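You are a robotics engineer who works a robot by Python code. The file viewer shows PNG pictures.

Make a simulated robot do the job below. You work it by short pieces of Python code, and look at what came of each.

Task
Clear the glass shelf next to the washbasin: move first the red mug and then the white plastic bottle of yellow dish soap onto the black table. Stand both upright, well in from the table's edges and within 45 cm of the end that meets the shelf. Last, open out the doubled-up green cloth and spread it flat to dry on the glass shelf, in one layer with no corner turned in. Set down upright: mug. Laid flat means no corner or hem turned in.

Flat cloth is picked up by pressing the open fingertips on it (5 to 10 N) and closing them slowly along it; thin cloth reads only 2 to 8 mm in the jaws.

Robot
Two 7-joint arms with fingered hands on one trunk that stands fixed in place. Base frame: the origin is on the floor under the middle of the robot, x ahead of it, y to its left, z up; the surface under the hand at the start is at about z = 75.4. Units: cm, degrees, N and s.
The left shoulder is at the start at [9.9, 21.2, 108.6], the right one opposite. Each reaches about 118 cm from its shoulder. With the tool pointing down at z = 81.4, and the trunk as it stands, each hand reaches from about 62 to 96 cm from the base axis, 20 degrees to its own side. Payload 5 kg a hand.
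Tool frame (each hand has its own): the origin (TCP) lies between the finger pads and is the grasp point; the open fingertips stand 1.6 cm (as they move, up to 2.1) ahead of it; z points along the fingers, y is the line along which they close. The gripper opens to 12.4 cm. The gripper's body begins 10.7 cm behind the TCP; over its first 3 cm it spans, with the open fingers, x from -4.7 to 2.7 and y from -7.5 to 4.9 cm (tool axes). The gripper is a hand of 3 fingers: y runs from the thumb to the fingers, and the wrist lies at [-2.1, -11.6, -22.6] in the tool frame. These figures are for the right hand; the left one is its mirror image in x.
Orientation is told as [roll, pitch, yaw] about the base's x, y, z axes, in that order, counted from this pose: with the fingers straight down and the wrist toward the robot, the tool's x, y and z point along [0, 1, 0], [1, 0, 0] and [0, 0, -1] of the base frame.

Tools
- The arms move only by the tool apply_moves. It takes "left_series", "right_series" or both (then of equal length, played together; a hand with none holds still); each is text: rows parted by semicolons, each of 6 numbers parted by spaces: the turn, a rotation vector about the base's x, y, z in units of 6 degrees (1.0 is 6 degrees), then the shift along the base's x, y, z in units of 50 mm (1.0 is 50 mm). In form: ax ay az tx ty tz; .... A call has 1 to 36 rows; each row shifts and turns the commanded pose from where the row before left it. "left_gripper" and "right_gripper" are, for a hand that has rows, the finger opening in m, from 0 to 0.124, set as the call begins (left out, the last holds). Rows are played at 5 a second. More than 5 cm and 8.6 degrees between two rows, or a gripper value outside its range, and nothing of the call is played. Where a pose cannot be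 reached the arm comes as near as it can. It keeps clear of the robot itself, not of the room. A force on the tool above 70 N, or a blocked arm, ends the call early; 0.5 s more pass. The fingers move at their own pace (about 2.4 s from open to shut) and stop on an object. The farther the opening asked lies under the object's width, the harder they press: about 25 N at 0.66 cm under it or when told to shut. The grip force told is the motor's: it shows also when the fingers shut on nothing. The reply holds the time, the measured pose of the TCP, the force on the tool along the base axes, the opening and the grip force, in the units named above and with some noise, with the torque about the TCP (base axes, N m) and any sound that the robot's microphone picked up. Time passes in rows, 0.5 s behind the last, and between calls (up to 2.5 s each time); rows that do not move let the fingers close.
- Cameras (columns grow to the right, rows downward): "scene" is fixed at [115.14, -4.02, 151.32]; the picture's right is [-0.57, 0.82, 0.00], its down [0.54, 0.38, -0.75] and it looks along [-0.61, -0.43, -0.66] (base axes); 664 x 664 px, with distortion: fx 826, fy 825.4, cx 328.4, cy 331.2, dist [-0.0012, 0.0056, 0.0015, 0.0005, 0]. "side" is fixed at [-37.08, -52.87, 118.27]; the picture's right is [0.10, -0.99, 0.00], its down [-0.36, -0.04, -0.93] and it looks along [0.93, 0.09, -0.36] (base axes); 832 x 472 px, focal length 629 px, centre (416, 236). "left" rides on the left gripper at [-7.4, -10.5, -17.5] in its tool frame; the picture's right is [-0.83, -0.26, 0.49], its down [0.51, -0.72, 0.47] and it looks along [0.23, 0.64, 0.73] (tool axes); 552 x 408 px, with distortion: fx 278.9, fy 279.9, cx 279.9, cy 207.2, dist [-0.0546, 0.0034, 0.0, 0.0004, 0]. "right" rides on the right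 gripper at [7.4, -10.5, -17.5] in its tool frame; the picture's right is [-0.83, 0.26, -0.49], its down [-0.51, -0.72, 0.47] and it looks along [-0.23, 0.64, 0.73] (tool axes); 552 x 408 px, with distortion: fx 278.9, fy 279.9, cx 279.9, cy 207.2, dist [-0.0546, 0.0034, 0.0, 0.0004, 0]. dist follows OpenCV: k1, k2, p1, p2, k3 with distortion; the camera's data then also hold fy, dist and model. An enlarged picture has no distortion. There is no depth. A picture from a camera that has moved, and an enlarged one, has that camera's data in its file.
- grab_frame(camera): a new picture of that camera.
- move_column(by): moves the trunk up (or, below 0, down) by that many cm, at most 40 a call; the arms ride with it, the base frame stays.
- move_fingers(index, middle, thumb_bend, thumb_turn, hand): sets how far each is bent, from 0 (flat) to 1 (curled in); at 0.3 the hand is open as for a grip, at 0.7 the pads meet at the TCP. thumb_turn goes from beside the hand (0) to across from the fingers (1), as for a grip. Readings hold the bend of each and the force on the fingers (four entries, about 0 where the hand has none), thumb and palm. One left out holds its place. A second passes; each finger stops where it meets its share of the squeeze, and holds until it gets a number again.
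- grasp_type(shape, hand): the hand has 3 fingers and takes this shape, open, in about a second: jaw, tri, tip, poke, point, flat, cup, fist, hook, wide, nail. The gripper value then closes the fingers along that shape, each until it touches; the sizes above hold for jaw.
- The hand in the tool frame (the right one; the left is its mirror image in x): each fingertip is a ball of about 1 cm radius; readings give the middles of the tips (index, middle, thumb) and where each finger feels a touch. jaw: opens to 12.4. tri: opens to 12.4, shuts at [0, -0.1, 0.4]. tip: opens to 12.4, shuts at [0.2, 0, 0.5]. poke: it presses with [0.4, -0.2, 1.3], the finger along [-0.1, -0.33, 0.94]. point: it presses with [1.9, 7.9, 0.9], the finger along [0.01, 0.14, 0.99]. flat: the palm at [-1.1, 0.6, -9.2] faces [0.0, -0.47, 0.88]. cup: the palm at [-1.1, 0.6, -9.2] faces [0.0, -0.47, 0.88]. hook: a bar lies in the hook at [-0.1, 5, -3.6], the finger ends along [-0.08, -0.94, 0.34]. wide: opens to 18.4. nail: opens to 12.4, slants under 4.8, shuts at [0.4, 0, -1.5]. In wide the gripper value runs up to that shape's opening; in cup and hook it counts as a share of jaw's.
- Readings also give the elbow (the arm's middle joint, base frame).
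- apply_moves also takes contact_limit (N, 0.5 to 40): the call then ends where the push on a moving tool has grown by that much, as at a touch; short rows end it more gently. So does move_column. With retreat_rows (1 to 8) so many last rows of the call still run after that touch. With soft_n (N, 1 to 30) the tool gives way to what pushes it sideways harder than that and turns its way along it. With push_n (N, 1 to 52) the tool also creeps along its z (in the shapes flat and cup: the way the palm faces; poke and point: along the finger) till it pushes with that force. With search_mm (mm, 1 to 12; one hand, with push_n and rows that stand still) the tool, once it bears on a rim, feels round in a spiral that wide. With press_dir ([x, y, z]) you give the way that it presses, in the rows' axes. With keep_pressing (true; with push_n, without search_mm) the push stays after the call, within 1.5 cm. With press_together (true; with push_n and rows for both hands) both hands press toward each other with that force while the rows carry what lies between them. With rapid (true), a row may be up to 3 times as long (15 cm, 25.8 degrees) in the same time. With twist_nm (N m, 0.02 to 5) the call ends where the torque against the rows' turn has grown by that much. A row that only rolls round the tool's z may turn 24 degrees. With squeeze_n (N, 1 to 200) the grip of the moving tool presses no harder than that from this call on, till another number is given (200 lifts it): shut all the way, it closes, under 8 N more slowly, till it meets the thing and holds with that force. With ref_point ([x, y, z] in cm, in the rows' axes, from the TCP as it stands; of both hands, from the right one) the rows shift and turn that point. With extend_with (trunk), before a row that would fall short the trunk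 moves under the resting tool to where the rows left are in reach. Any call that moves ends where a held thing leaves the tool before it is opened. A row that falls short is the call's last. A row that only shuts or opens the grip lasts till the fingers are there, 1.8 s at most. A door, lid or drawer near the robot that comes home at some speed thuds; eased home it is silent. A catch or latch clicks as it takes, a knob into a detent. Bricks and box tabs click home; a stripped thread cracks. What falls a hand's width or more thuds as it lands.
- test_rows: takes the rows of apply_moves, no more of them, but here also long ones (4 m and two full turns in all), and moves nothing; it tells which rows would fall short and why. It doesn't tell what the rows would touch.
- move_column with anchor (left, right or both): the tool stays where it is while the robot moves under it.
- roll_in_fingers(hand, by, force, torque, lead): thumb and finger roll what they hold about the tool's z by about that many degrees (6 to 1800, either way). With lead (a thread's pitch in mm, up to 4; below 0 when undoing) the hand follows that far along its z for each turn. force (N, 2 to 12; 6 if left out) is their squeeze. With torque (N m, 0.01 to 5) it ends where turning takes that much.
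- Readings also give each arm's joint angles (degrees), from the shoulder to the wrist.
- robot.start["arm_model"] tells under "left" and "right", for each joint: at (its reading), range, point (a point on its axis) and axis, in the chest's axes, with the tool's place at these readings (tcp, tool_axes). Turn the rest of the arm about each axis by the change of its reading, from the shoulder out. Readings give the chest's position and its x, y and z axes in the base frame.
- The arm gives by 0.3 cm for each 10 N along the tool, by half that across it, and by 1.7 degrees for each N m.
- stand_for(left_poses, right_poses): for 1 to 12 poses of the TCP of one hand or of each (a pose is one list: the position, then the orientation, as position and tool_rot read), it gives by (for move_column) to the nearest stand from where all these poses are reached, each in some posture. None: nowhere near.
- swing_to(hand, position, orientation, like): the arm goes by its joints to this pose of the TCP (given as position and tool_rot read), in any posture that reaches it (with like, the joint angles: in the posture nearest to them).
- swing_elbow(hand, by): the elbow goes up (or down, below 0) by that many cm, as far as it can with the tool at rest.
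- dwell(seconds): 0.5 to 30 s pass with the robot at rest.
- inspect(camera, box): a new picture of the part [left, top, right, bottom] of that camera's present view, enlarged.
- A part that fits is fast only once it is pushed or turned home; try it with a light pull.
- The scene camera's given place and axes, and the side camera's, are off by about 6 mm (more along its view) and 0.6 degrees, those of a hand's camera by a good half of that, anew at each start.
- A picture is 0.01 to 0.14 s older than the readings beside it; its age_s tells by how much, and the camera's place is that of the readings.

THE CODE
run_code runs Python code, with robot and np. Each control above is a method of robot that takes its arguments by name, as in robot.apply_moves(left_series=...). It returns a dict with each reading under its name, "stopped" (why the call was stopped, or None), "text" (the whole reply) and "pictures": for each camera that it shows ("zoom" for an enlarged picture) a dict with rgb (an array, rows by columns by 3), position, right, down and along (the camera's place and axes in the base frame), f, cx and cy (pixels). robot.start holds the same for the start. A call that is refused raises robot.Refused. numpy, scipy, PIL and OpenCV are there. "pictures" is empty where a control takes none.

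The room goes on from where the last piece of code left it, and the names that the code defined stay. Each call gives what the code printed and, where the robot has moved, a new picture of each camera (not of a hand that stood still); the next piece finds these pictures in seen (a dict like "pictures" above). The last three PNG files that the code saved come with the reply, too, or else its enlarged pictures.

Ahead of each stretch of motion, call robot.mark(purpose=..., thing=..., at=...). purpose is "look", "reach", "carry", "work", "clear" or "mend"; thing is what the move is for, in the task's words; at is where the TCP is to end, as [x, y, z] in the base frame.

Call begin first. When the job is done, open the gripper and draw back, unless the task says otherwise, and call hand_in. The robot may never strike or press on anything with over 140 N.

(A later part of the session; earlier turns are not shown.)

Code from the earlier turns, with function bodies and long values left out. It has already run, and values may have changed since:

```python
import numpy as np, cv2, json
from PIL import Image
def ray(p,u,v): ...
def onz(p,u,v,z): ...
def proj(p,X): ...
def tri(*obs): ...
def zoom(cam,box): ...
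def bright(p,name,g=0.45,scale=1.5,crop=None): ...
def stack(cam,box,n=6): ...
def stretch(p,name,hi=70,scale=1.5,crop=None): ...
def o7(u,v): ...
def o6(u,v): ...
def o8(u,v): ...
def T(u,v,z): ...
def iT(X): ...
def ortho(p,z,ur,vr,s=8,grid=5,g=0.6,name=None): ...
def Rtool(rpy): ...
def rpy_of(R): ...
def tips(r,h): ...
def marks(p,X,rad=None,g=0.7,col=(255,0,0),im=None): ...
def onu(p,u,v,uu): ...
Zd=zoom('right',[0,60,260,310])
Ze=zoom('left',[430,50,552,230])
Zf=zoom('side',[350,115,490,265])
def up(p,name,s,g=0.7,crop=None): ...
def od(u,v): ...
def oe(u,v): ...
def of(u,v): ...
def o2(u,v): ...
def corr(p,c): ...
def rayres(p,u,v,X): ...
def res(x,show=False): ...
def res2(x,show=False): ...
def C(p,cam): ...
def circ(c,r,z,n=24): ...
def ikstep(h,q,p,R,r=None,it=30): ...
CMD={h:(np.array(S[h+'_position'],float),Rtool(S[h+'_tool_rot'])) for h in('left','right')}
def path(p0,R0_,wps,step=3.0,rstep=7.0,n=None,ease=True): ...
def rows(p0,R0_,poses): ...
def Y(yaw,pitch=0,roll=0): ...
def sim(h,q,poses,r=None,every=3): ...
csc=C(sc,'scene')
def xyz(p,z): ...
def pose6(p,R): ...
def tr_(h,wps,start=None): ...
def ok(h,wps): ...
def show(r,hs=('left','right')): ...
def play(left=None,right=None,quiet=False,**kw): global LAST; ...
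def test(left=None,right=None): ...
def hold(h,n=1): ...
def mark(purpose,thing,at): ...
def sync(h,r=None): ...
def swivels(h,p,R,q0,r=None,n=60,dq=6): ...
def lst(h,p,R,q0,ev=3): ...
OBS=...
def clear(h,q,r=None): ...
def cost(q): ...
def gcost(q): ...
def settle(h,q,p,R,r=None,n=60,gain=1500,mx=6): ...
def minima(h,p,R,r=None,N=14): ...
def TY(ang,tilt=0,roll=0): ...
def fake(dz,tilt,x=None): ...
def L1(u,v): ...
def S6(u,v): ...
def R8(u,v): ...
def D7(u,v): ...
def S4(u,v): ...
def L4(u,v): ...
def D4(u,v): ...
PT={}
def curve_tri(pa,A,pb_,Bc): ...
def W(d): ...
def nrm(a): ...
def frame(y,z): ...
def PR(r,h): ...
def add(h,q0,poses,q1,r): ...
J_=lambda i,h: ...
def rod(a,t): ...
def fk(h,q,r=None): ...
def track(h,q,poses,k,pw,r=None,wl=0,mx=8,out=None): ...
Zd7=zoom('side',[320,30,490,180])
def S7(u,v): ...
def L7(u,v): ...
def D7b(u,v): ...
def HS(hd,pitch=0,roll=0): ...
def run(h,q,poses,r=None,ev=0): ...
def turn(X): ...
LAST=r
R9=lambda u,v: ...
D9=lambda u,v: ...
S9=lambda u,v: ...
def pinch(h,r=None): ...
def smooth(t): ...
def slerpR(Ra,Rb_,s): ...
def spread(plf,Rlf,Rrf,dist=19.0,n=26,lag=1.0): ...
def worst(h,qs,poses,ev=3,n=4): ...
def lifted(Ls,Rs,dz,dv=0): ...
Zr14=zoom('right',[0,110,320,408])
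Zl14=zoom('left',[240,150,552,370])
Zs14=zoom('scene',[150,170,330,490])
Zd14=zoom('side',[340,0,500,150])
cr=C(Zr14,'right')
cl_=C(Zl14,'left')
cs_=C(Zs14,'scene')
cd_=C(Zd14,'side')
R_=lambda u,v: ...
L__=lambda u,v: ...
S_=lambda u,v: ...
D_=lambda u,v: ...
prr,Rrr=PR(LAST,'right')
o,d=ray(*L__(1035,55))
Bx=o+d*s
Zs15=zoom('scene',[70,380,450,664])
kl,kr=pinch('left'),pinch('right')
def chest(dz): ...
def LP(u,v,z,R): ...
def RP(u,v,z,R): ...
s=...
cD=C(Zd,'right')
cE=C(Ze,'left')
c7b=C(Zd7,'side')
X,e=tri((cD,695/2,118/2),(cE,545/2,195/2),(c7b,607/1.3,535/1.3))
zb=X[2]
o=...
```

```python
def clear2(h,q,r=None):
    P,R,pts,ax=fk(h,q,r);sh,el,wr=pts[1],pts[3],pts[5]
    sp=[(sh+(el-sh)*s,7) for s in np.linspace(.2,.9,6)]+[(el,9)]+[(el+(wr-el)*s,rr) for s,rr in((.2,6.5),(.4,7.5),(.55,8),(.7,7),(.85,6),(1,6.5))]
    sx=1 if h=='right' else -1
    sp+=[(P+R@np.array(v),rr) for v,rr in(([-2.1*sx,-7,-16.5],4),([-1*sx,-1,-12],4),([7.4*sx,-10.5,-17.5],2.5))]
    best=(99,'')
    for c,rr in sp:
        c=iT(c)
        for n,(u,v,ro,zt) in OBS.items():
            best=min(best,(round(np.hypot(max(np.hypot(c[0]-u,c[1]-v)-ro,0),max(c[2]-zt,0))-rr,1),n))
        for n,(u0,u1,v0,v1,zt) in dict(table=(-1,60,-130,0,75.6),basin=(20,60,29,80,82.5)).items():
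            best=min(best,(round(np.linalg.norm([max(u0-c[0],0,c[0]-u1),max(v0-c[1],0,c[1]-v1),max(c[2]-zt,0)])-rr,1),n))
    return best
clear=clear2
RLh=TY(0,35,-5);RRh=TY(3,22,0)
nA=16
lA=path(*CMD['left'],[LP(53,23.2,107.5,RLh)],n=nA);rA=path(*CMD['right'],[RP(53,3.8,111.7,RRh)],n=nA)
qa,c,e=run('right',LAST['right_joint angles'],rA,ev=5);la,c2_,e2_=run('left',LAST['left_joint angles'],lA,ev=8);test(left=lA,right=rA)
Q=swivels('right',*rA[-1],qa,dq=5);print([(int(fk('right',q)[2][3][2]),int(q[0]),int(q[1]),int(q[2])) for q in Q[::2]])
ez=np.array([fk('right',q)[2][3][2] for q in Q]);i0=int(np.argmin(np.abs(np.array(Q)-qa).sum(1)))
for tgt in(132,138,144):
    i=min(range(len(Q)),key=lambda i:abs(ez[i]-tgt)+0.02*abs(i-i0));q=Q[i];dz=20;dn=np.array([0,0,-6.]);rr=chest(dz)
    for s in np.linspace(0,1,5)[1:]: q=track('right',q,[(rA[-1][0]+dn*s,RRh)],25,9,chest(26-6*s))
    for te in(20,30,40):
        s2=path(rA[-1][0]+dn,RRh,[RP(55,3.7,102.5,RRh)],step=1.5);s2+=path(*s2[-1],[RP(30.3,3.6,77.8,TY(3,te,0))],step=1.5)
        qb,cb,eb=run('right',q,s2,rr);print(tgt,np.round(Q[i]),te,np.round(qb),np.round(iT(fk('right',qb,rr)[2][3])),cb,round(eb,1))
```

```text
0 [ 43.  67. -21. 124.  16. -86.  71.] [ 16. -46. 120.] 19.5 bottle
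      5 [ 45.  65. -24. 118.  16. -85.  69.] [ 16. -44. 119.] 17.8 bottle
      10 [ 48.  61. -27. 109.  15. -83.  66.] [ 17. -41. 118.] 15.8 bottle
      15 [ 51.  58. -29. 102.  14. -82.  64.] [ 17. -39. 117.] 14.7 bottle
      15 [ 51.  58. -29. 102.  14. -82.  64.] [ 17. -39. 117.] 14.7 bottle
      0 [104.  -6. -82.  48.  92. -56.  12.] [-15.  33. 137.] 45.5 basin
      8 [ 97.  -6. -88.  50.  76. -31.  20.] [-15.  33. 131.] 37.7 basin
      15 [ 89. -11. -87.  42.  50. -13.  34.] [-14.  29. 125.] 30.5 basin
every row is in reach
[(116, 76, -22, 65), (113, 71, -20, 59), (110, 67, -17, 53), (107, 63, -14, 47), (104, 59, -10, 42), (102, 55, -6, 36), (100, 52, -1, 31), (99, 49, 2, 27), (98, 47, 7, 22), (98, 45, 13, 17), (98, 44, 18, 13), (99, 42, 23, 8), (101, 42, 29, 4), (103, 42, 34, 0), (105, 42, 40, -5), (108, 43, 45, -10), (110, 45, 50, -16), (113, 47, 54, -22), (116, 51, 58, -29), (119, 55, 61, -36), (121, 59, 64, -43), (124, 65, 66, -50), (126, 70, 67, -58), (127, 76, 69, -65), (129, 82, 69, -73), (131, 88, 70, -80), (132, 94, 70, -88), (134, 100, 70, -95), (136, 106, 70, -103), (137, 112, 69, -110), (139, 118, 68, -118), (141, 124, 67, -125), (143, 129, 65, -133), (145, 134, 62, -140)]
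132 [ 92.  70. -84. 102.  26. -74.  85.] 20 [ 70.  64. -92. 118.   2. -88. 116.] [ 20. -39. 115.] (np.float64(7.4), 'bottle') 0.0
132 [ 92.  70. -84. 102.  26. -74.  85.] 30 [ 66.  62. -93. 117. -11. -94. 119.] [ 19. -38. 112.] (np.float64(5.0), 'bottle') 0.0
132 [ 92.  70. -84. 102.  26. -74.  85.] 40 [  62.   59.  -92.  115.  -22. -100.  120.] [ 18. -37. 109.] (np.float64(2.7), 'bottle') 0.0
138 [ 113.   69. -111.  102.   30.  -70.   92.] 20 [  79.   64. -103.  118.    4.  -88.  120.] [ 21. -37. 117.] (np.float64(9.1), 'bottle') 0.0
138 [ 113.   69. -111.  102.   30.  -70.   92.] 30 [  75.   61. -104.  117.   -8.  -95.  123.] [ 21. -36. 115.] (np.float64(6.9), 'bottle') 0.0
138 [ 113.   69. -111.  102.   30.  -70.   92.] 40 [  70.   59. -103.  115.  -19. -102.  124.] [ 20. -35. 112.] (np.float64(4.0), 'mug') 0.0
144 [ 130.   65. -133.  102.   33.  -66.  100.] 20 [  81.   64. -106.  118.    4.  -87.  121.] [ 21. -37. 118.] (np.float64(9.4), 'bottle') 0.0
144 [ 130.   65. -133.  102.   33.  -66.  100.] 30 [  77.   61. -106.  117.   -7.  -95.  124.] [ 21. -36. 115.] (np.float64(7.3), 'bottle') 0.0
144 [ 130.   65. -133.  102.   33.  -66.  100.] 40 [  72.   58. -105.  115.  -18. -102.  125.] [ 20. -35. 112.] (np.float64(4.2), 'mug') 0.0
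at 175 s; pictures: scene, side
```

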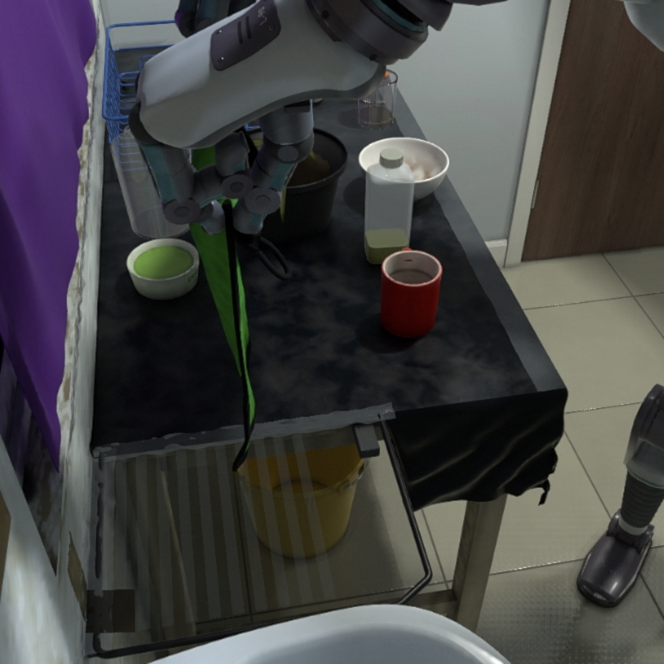

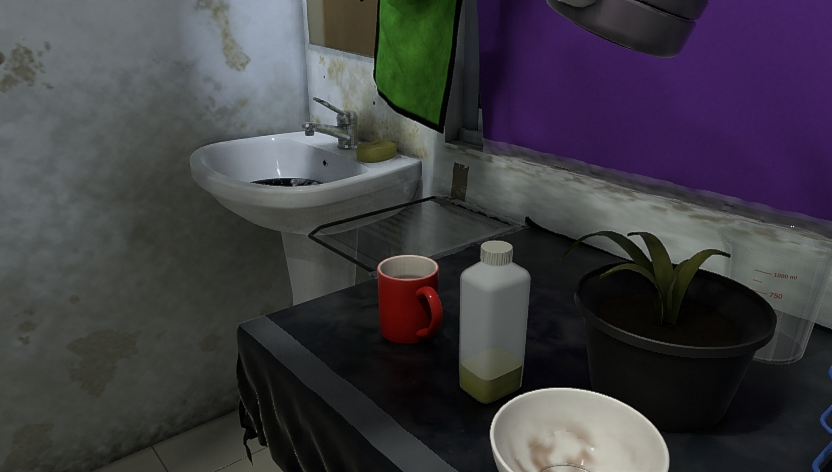

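```python
lA=path(*CMD['left'],[LP(53,23.0,107.6,RLh)],n=18);rA=path(*CMD['right'],[RP(53,3.9,111.6,RRh)],n=18)
print([round(float(np.linalg.norm(a[0]+a[1]@kl-b[0]-b[1]@kr)),1) for a,b in zip(lA,rA)][::3])
mark('carry','green cloth',rA[-1][0])
r=play(left=lA,right=rA)
if not r['stopped']:
    r=robot.swing_elbow(hand='right',by=138-r['right_elbow'][2]);LAST=r;show(r)
```

```text
[19.2, 19.2, 19.2, 19.3, 19.4, 19.5]
t 179.8 stopped: None
  left uvz [ 52.8   23.23 108.03] rot [-5.9, -34.6, -41.7] F [0.2, -0.9, 0.1] w 0.83 gf 12.3 ff [0.1, 0.0, 0.0, 0.0, 0.0, 0.1] 
     q [89.2, -10.2, -87.2, 43.3, 47.9, -13.9, 35.9] elb [-13.68  29.62 125.03]
  right uvz [ 53.02   3.8  112.27] rot [-0.3, -22.0, -42.2] F [0.3, 0.9, -0.4] w 0.03 gf 12.3 ff [0.1, 0.0, 0.0, 0.0, 0.0, 0.0] 
     q [50.7, 57.7, -28.3, 102.0, 13.8, -82.4, 63.1] elb [ 17.51 -37.83 116.29]
  # left joints allow a turn about the tool's z of: [0.0, -60.0]
  # right joints allow a turn about the tool's z of: [50.0, -230.0]
  # stops so far: 1
t 183.6 stopped: None
  left uvz [ 52.69  23.14 107.85] rot [-5.9, -34.6, -41.7] F [-1.4, -0.1, -0.1] w 0.83 gf 12.3 ff [0.0, 0.0, 0.0, 0.1, 0.0, 0.1] 
     q [88.9, -10.3, -87.2, 43.1, 47.9, -13.7, 35.9] elb [-13.25  29.27 125.04]
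  right uvz [ 53.03   3.83 112.13] rot [-0.4, -21.9, -42.2] F [0.2, 0.7, -0.8] w 0.03 gf 11.7 ff [0.0, 0.0, 0.1, 0.0, 0.0, 0.1] 
     q [113.1, 68.9, -111.9, 101.9, 30.2, -70.5, 92.7] elb [ 20.65 -40.17 138.13]
  # stops so far: 1
at 184 s; pictures: scene, right, left, side
```

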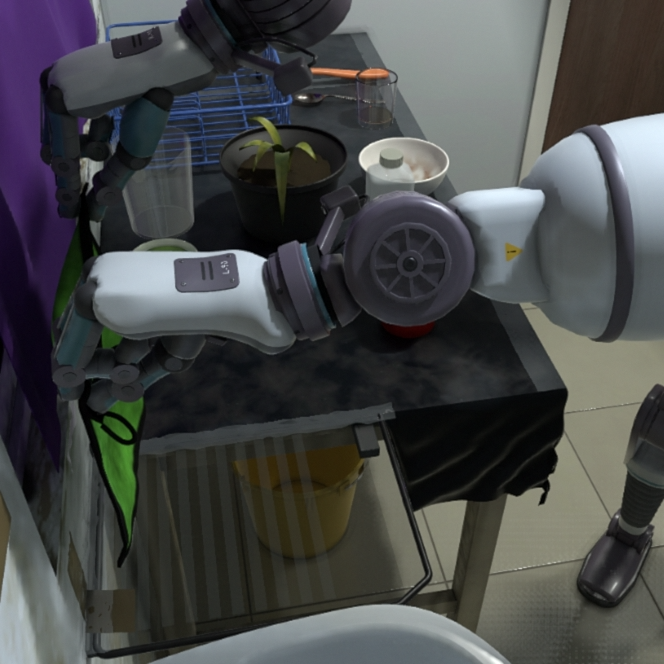

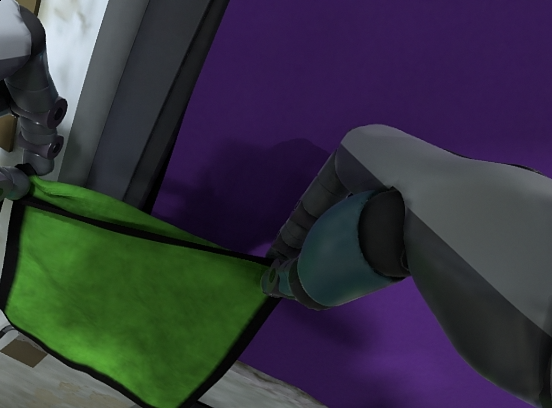

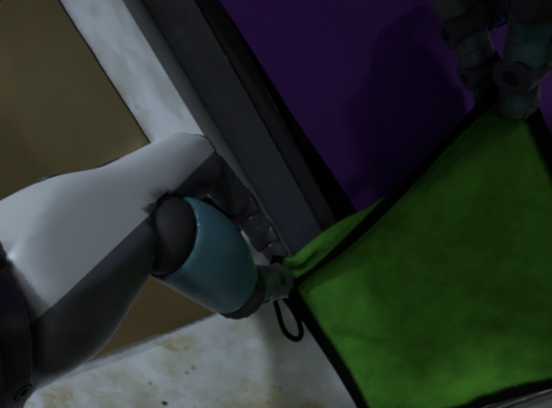

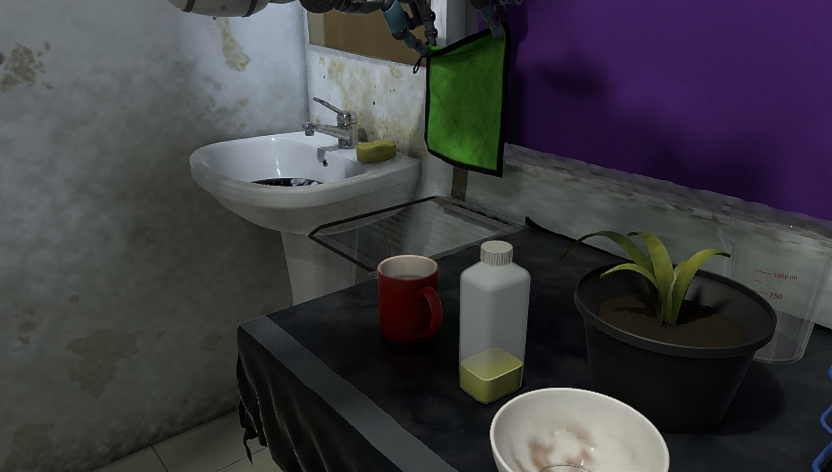

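```python
mark('carry','green cloth',CMD['right'][0]-[0,0,6])
r=robot.move_column(by=-6);LAST=r;show(r);sync('left');sync('right');print(r['chest position'],r['chest axes'][0])
Zd16=zoom('side',[400,10,540,220]);Zd16=zoom('side',[400,10,540,220]);up(Zd16,'a.png',1.6,0.4)
Zs16=zoom('scene',[40,400,220,640]);up(Zs16,'b.png',1.4,0.4)
Zr16=zoom('right',[0,150,320,408]);up(Zr16,'c.png',2,0.35)
Zl16=zoom('left',[250,100,552,408])
```

```text
t 185.9 stopped: None
  left uvz [ 52.83  23.2  102.22] rot [-5.7, -34.6, -41.7] F [-0.3, 0.2, 0.1] w 0.83 gf 11.9 ff [0.1, 0.1, 0.0, 0.0, 0.0, 0.0] 
     q [81.9, -12.8, -51.7, 53.7, 31.8, -30.4, 11.7] elb [-13.42  28.03 107.36]
  right uvz [ 53.18   3.84 106.27] rot [0.1, -21.8, -42.1] F [0.3, 0.9, -0.6] w 0.03 gf 11.7 ff [0.1, 0.1, 0.0, 0.0, 0.0, 0.1] 
     q [71.4, 69.7, -47.4, 107.3, 21.8, -80.1, 75.5] elb [ 20.46 -41.04 118.1 ]
  # stops so far: 1
[4.07, -0.15, 129.71] [0.9242, 0.0001, -0.3818]
at 187 s; pictures: scene, right, left, side, a.png, b.png, c.png
```

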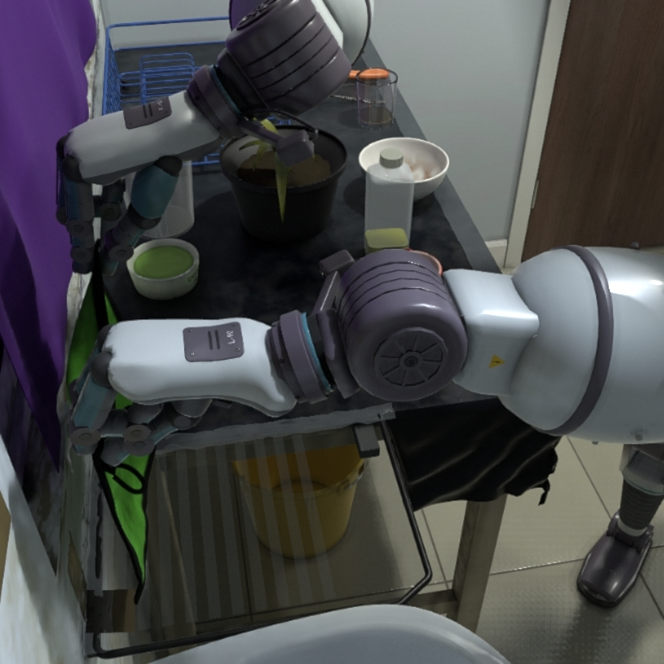

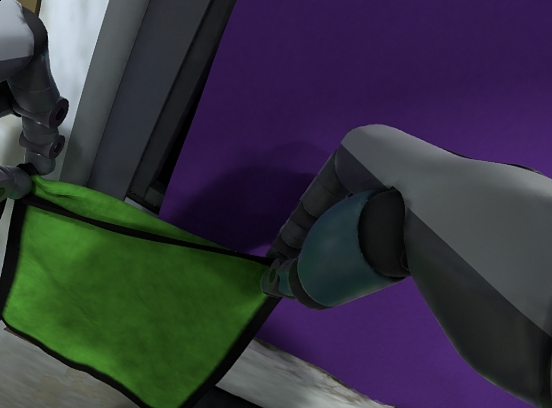

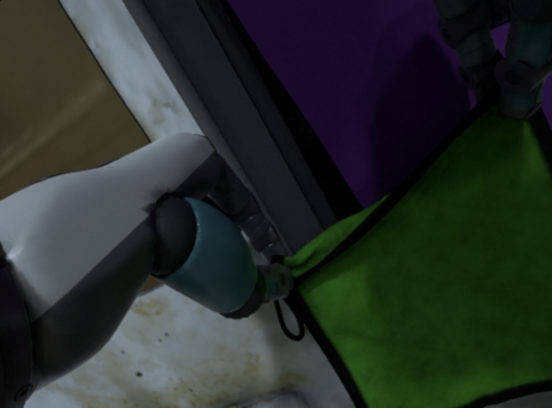

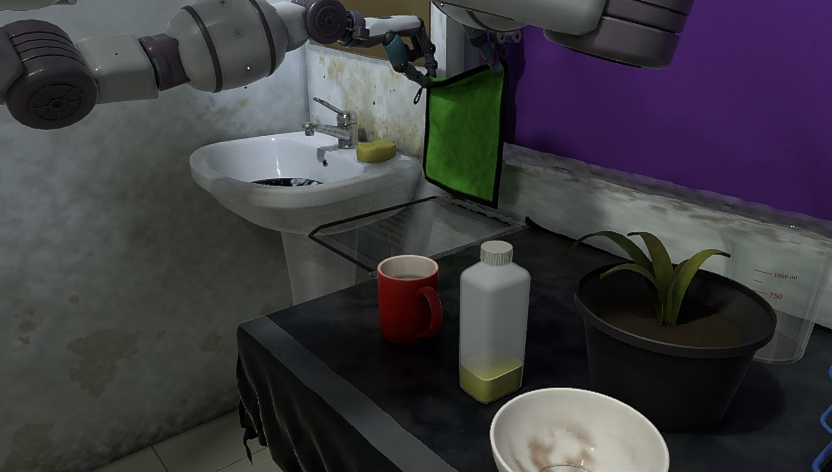

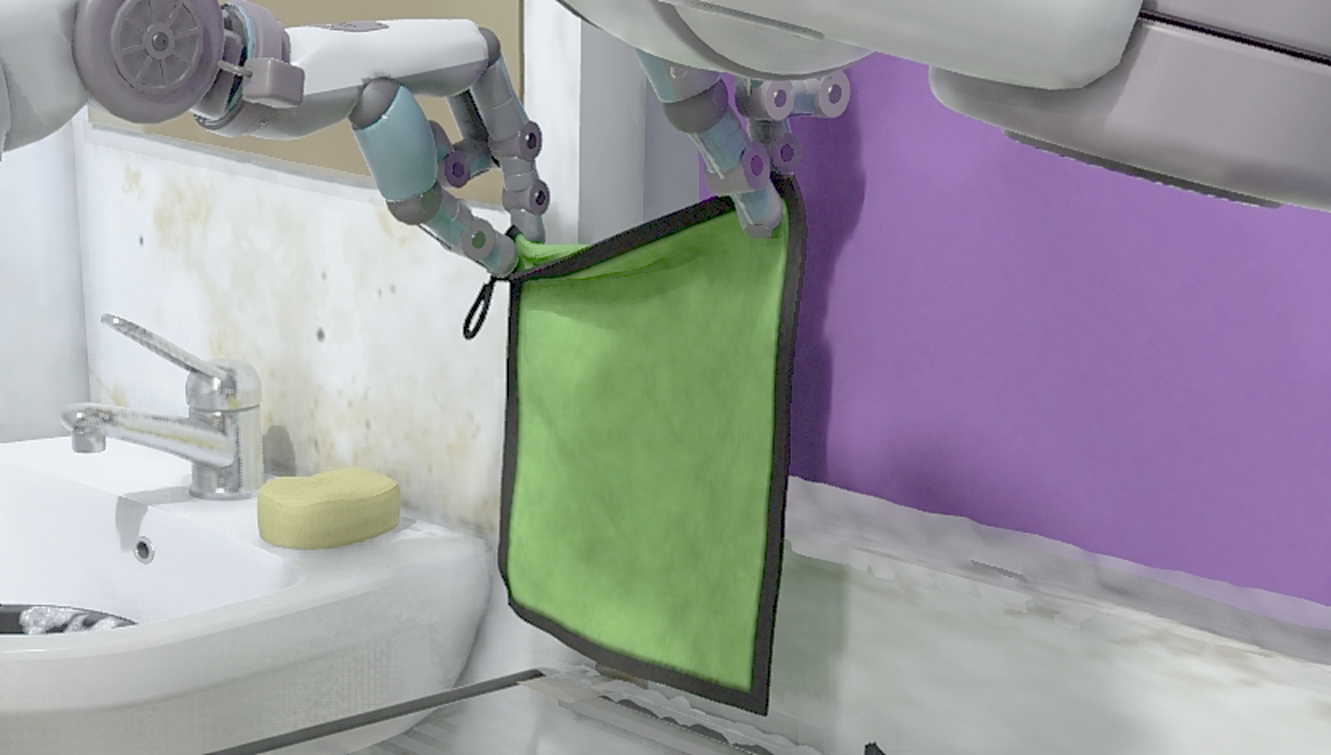

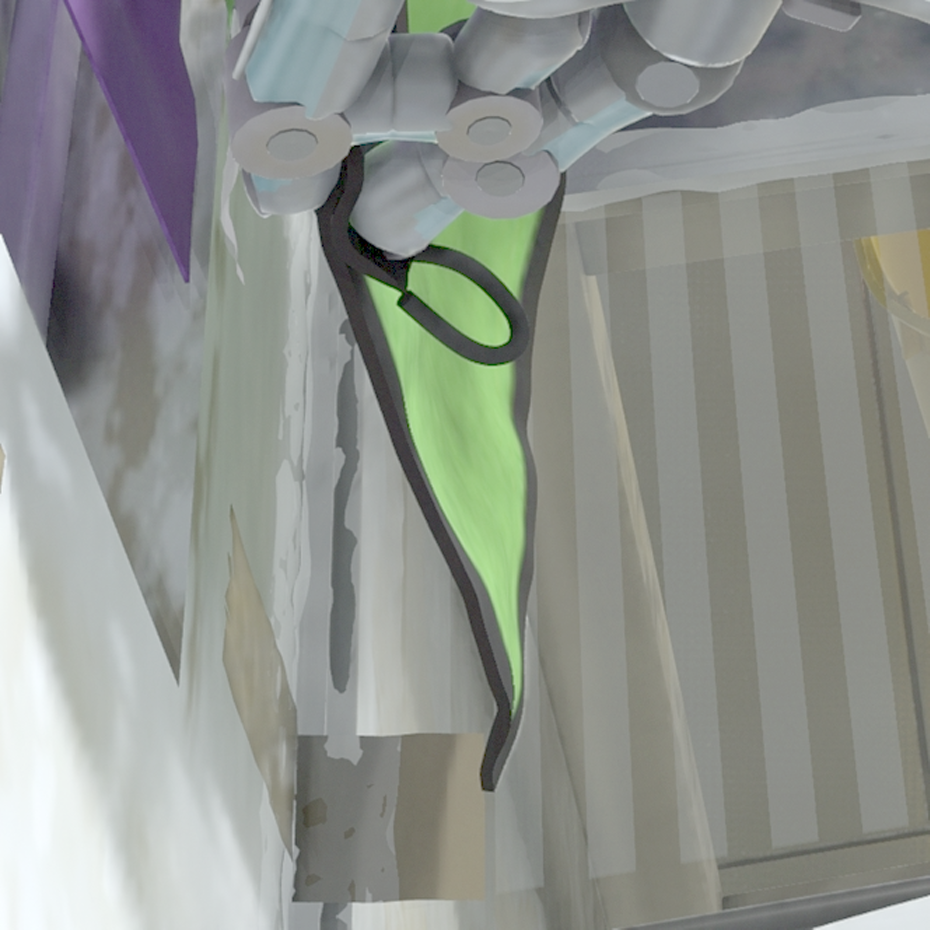

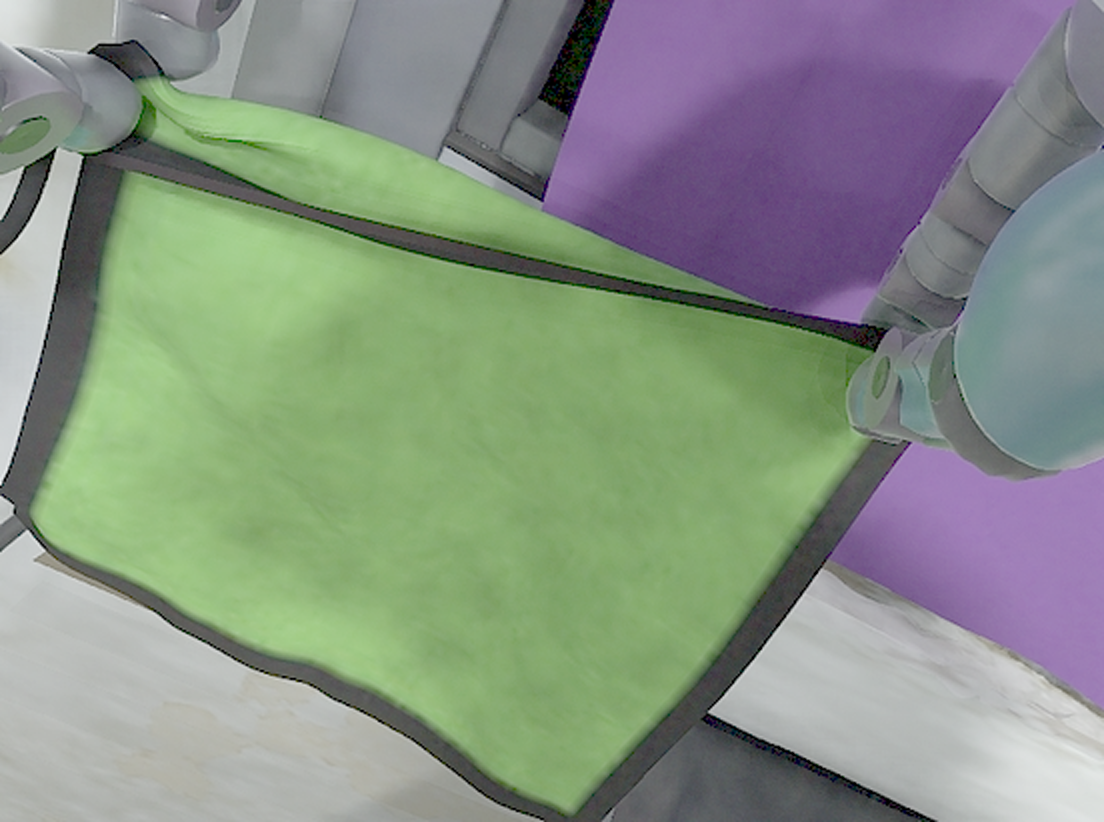

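```python
cr=C(Zr16,'right');cs_=C(Zs16,'scene');cd_=C(Zd16,'side')
R_=lambda u,v:(cr,u/2,v/2);S_=lambda u,v:(cs_,u/1.4,v/1.4);D_=lambda u,v:(cd_,u/1.6,v/1.6)
print('C',iT(tri(S_(489,790),D_(510,602))[0]),tri(S_(489,790),D_(510,602))[1])
print('gD',iT(tri(R_(570,815),D_(750,692))[0]),tri(R_(570,815),D_(750,692))[1])
print('A',iT(tri(S_(404,292),D_(492,280))[0]))
curve_tri(D_,[(520,617),(560,640),(610,667),(680,692),(740,708)],S_,[(500,780),(524,700),(530,600),(537,470),(540,300),(566,185),(580,100)])
kl,kr=pinch('left'),pinch('right');print(iT(CMD['left'][0]+CMD['left'][1]@kl),iT(CMD['right'][0]+CMD['right'][1]@kr))
Q=swivels('right',*CMD['right'],LAST['right_joint angles'],dq=5);ez=np.array([fk('right',q)[2][3][2] for q in Q]);print(np.round(ez[::2]))
for tgt in(128,133,137):
    q=Q[int(np.argmin(np.abs(ez-tgt)))]
    for te in(22,30):
        s2=path(*CMD['right'],[RP(55.3,3.7,102.3,RRh)],step=1.5);s2+=path(*s2[-1],[RP(30.3,3.6,77.8,TY(3,te,0))],step=1.5)
        qb,cb,eb=run('right',q,s2);print(tgt,np.round(q),te,np.round(qb),np.round(iT(fk('right',qb)[2][3])),cb,round(eb,1))
l2=path(*CMD['left'],[LP(55.3,23,98.3,RLh)],step=1.5);l2+=path(*l2[-1],[LP(34.5,23,76.9,TY(0,0,-15))],step=1.5)
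print(run('left',LAST['left_joint angles'],l2,ev=5)[1:])
```

```text
C [53.33 24.14 80.9 ] [0.12, 0.12]
gD [51.05  2.13 81.44] [0.07, 0.07]
A [52.12 24.26 99.77]
(520, 617) [52.46 22.03 80.68] [0.0, 0.0] [521. 710.]
(560, 640) [52.19 18.15 80.26] [0.01, 0.01] [531. 586.]
(610, 667) [52.02 13.75 79.75] [0.01, 0.01] [537. 457.]
(680, 692) [51.63  7.75 79.91] [0.0, 0.0] [545. 278.]
(740, 708) [50.4   2.09 80.75] [0.01, 0.01] [579. 105.]
[ 53.09  23.08 102.  ] [ 53.29   3.95 105.75]
[139. 137. 135. 133. 132. 130. 129. 128. 126. 125. 123. 122. 120. 118.
 116. 114. 111. 108. 105. 102.  99.  96.  94.  93.  92.  91.  91.  92.
  93.  95.  97.  99. 102. 105. 109.]
128 [111.  74. -96. 107.  28. -74.  88.] 22 [  80.   65. -100.  120.    0.  -90.  120.] [ 22. -37. 116.] (np.float64(8.2), 'bottle') 0.0
128 [111.  74. -96. 107.  28. -74.  88.] 30 [  77.   63. -101.  120.   -9.  -96.  122.] [ 21. -36. 114.] (np.float64(6.3), 'bottle') 0.0
133 [ 133.   72. -122.  107.   31.  -71.   95.] 22 [  85.   64. -106.  120.    1.  -90.  122.] [ 22. -36. 117.] (np.float64(9.1), 'bottle') 0.0
133 [ 133.   72. -122.  107.   31.  -71.   95.] 30 [  81.   62. -106.  120.   -8.  -97.  124.] [ 22. -35. 115.] (np.float64(7.2), 'bottle') 0.0
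137 [ 144.   68. -137.  107.   33.  -68.  100.] 22 [  85.   64. -107.  120.    1.  -90.  123.] [ 22. -36. 117.] (np.float64(9.2), 'bottle') 0.0
137 [ 144.   68. -137.  107.   33.  -68.  100.] 30 [  82.   62. -107.  120.   -8.  -97.  125.] [ 22. -35. 115.] (np.float64(7.3), 'bottle') 0.0
      0 [ 83. -13. -53.  52.  33. -29.  12.] [-13.  28. 108.] 21.7 basin
      5 [ 85. -13. -61.  46.  39. -24.  14.] [-12.  28. 109.] 20.2 basin
      10 [ 84.  -8. -66.  52.  44. -29.  16.] [-15.  31. 108.] 16.9 basin
      15 [ 83.  -4. -70.  56.  51. -35.  16.] [-17.  33. 107.] 12.4 basin
      20 [ 82.  -1. -72.  59.  57. -41.  14.] [-19.  35. 106.] 7.6 basin
      25 [ 81.   1. -74.  59.  62. -45.  12.] [-20.  36. 105.] 3.5 basin
      27 [ 80.   1. -74.  59.  63. -46.  11.] [-21.  36. 104.] 2.3 basin
((np.float64(2.3), 'basin'), np.float64(3.1222737068043604e-07))
at 187 s; pictures: none, as the robot has not moved
```

```python
Za_=stack('scene',[340,520,450,630],2);up(Za_,'a.png',1.4,0.6)
Zb_=stack('side',[295,205,435,285],2);up(Zb_,'b.png',1.5,0.5)
Zc_=stack('scene',[330,395,440,505],2);up(Zc_,'c.png',1.4,0.5)
```

```text
at 187 s; pictures: a.png, b.png, c.png
```

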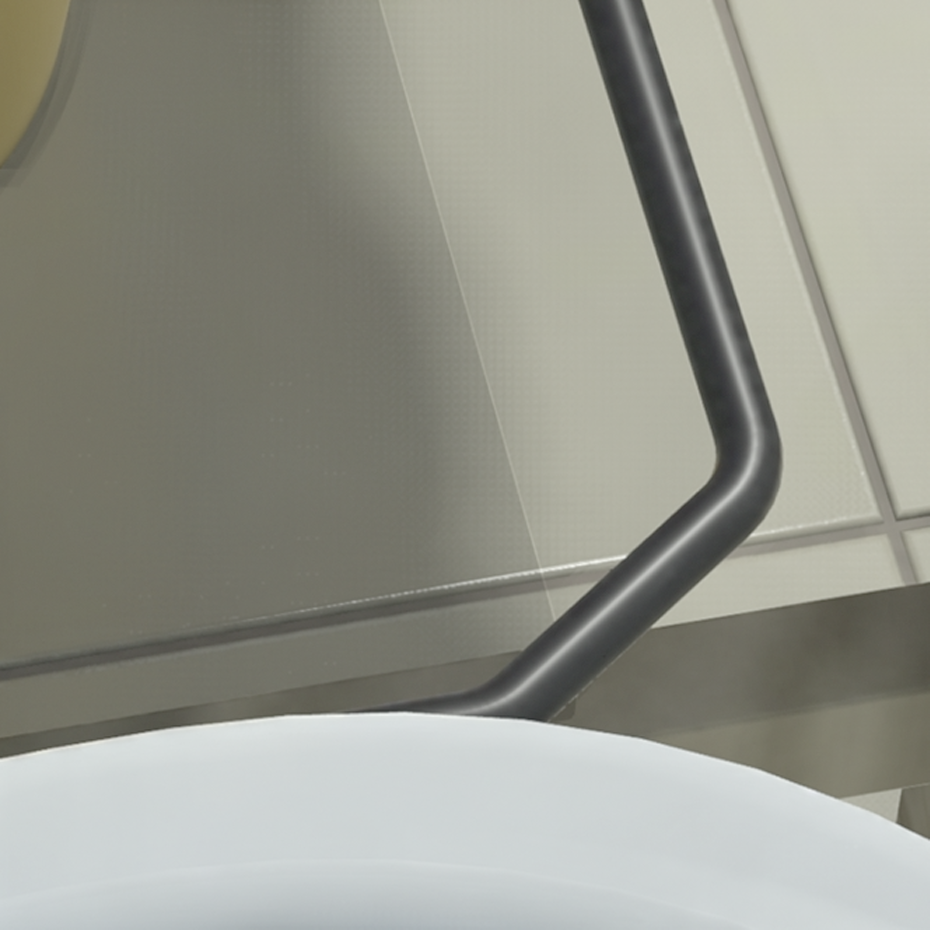

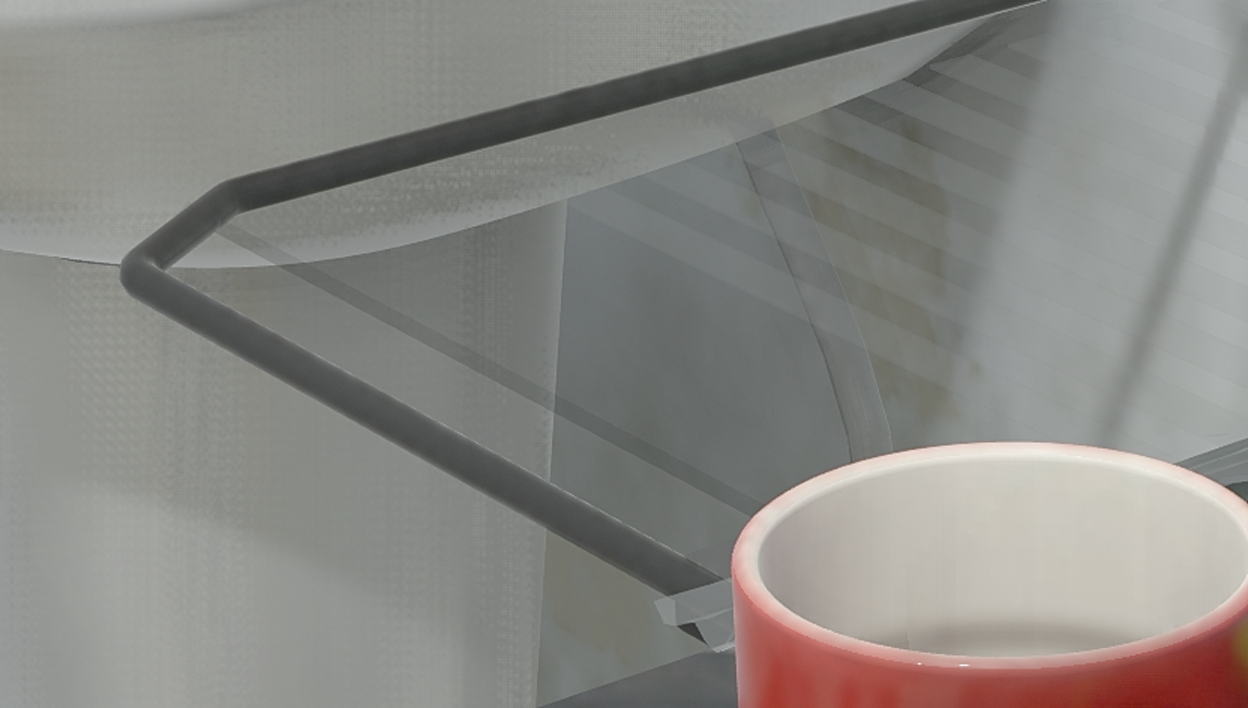

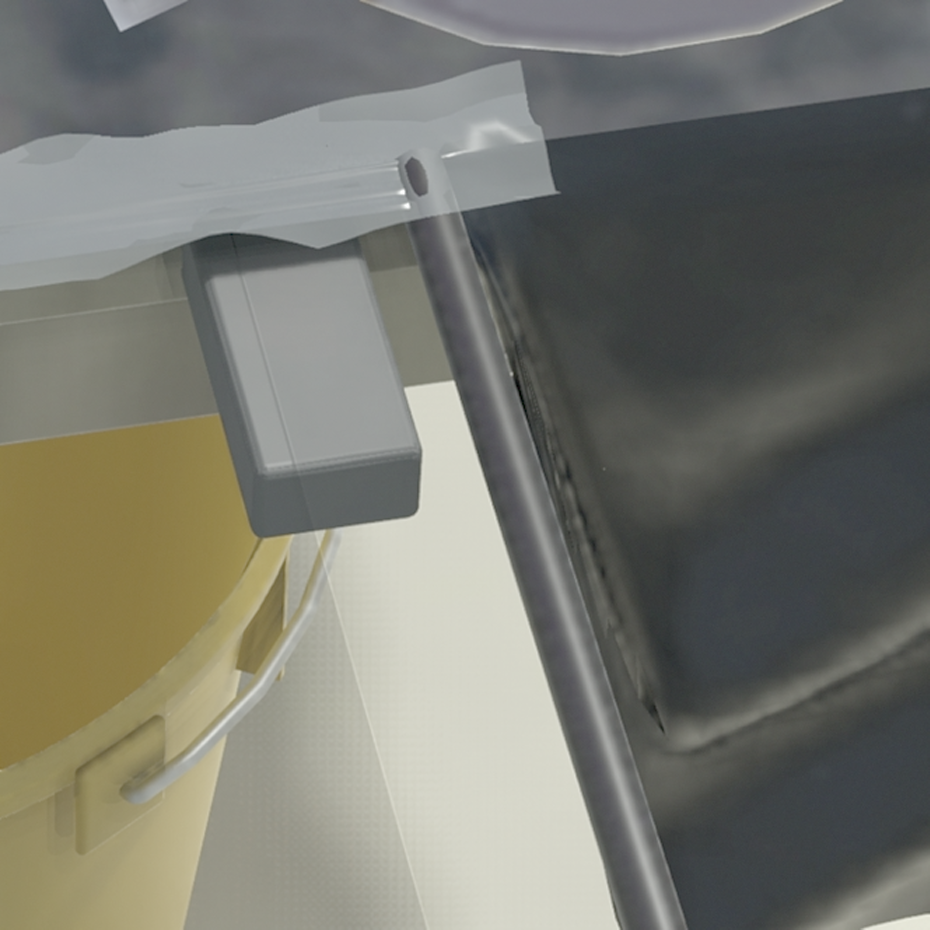

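```python
r=robot.swing_elbow(hand='right',by=12.5);LAST=r;show(r,['right']);sync('left');sync('right')
aL=iT(CMD['left'][0]+CMD['left'][1]@kl);aR=iT(CMD['right'][0]+CMD['right'][1]@kr);print(aL,aR)
prof=[(1.25,1.4),(2.5,2.9),(2.5,4.5),(1.9,5.1),(0.7,5.6),(-0.6,6.1),(-1.8,6.7),(-2.9,7.4),(-3.9,8.2)]
L=[];Rr=[]
for i,(du,d) in enumerate(prof):
    dl=du*0.55 if i<3 else du-1.1+0.3*(i-2)
    s=min(1,(i+1)/3)
    L.append(LP(aL[0]+dl,aL[1]+(23.2-aL[1])*s,aL[2]-d-0.2*s,RLh));Rr.append(RP(aR[0]+du,aR[1]+(4.1-aR[1])*s,aR[2]-d,RRh))
print([round(float(np.linalg.norm(a[0]+a[1]@kl-b[0]-b[1]@kr)),1) for a,b in zip(L,Rr)])
if test(left=L,right=Rr):
    mark('work','green cloth',RP(30.3,3.9,77.8,TY(3,28,0))[0])
    r=play(left=L,right=Rr)
    Zd17=zoom('side',[400,60,540,240]);Zd17=zoom('side',[400,60,540,240]);up(Zd17,'a.png',1.6,0.4)
    Zs17=zoom('scene',[60,410,280,664]);up(Zs17,'b.png',1.4,0.4)
    Zr17=zoom('right',[0,150,320,408]);up(Zr17,'c.png',2,0.35)
```

```text
t 189.9 stopped: None
  right uvz [ 52.9    3.92 106.19] rot [-0.1, -21.9, -42.1] F [0.3, 1.1, -0.4] w 0.03 gf 11.8 ff [0.1, 0.0, 0.0, 0.0, 0.0, 0.0] 
     q [120.7, 73.1, -108.0, 107.2, 29.0, -72.8, 91.6] elb [ 22.24 -41.2  130.16]
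  # stops so far: 1
[ 53.    22.99 101.61] [ 53.01   4.03 105.67]
[19.5, 19.5, 19.6, 19.6, 19.6, 19.6, 19.6, 19.6, 19.6]
every row is in reach
t 192.9 stopped: None
  left uvz [49.53 23.5  93.62] rot [-6.2, -34.6, -41.2] F [-0.5, -0.1, 0.4] w 0.83 gf 12.0 ff [0.1, 0.0, 0.0, 0.0, 0.0, 0.0] 
     q [83.6, -5.0, -71.3, 57.0, 26.0, -21.2, 35.7] elb [-16.78  32.9  107.05]
  right uvz [49.06  3.85 97.91] rot [-0.2, -22.0, -42.0] F [-0.4, -0.4, -1.7] w 0.03 gf 11.6 ff [0.0, 0.1, 0.0, 0.0, 0.0, 0.0] 
     q [114.7, 72.5, -110.8, 110.8, 21.9, -73.8, 101.2] elb [ 22.2  -40.62 128.16]
  # left joints allow a turn about the tool's z of: [10.0, -60.0]
  # right joints allow a turn about the tool's z of: [90.0, -70.0]
  # stops so far: 1
at 194 s; pictures: scene, right, left, side, a.png, b.png, c.png
```

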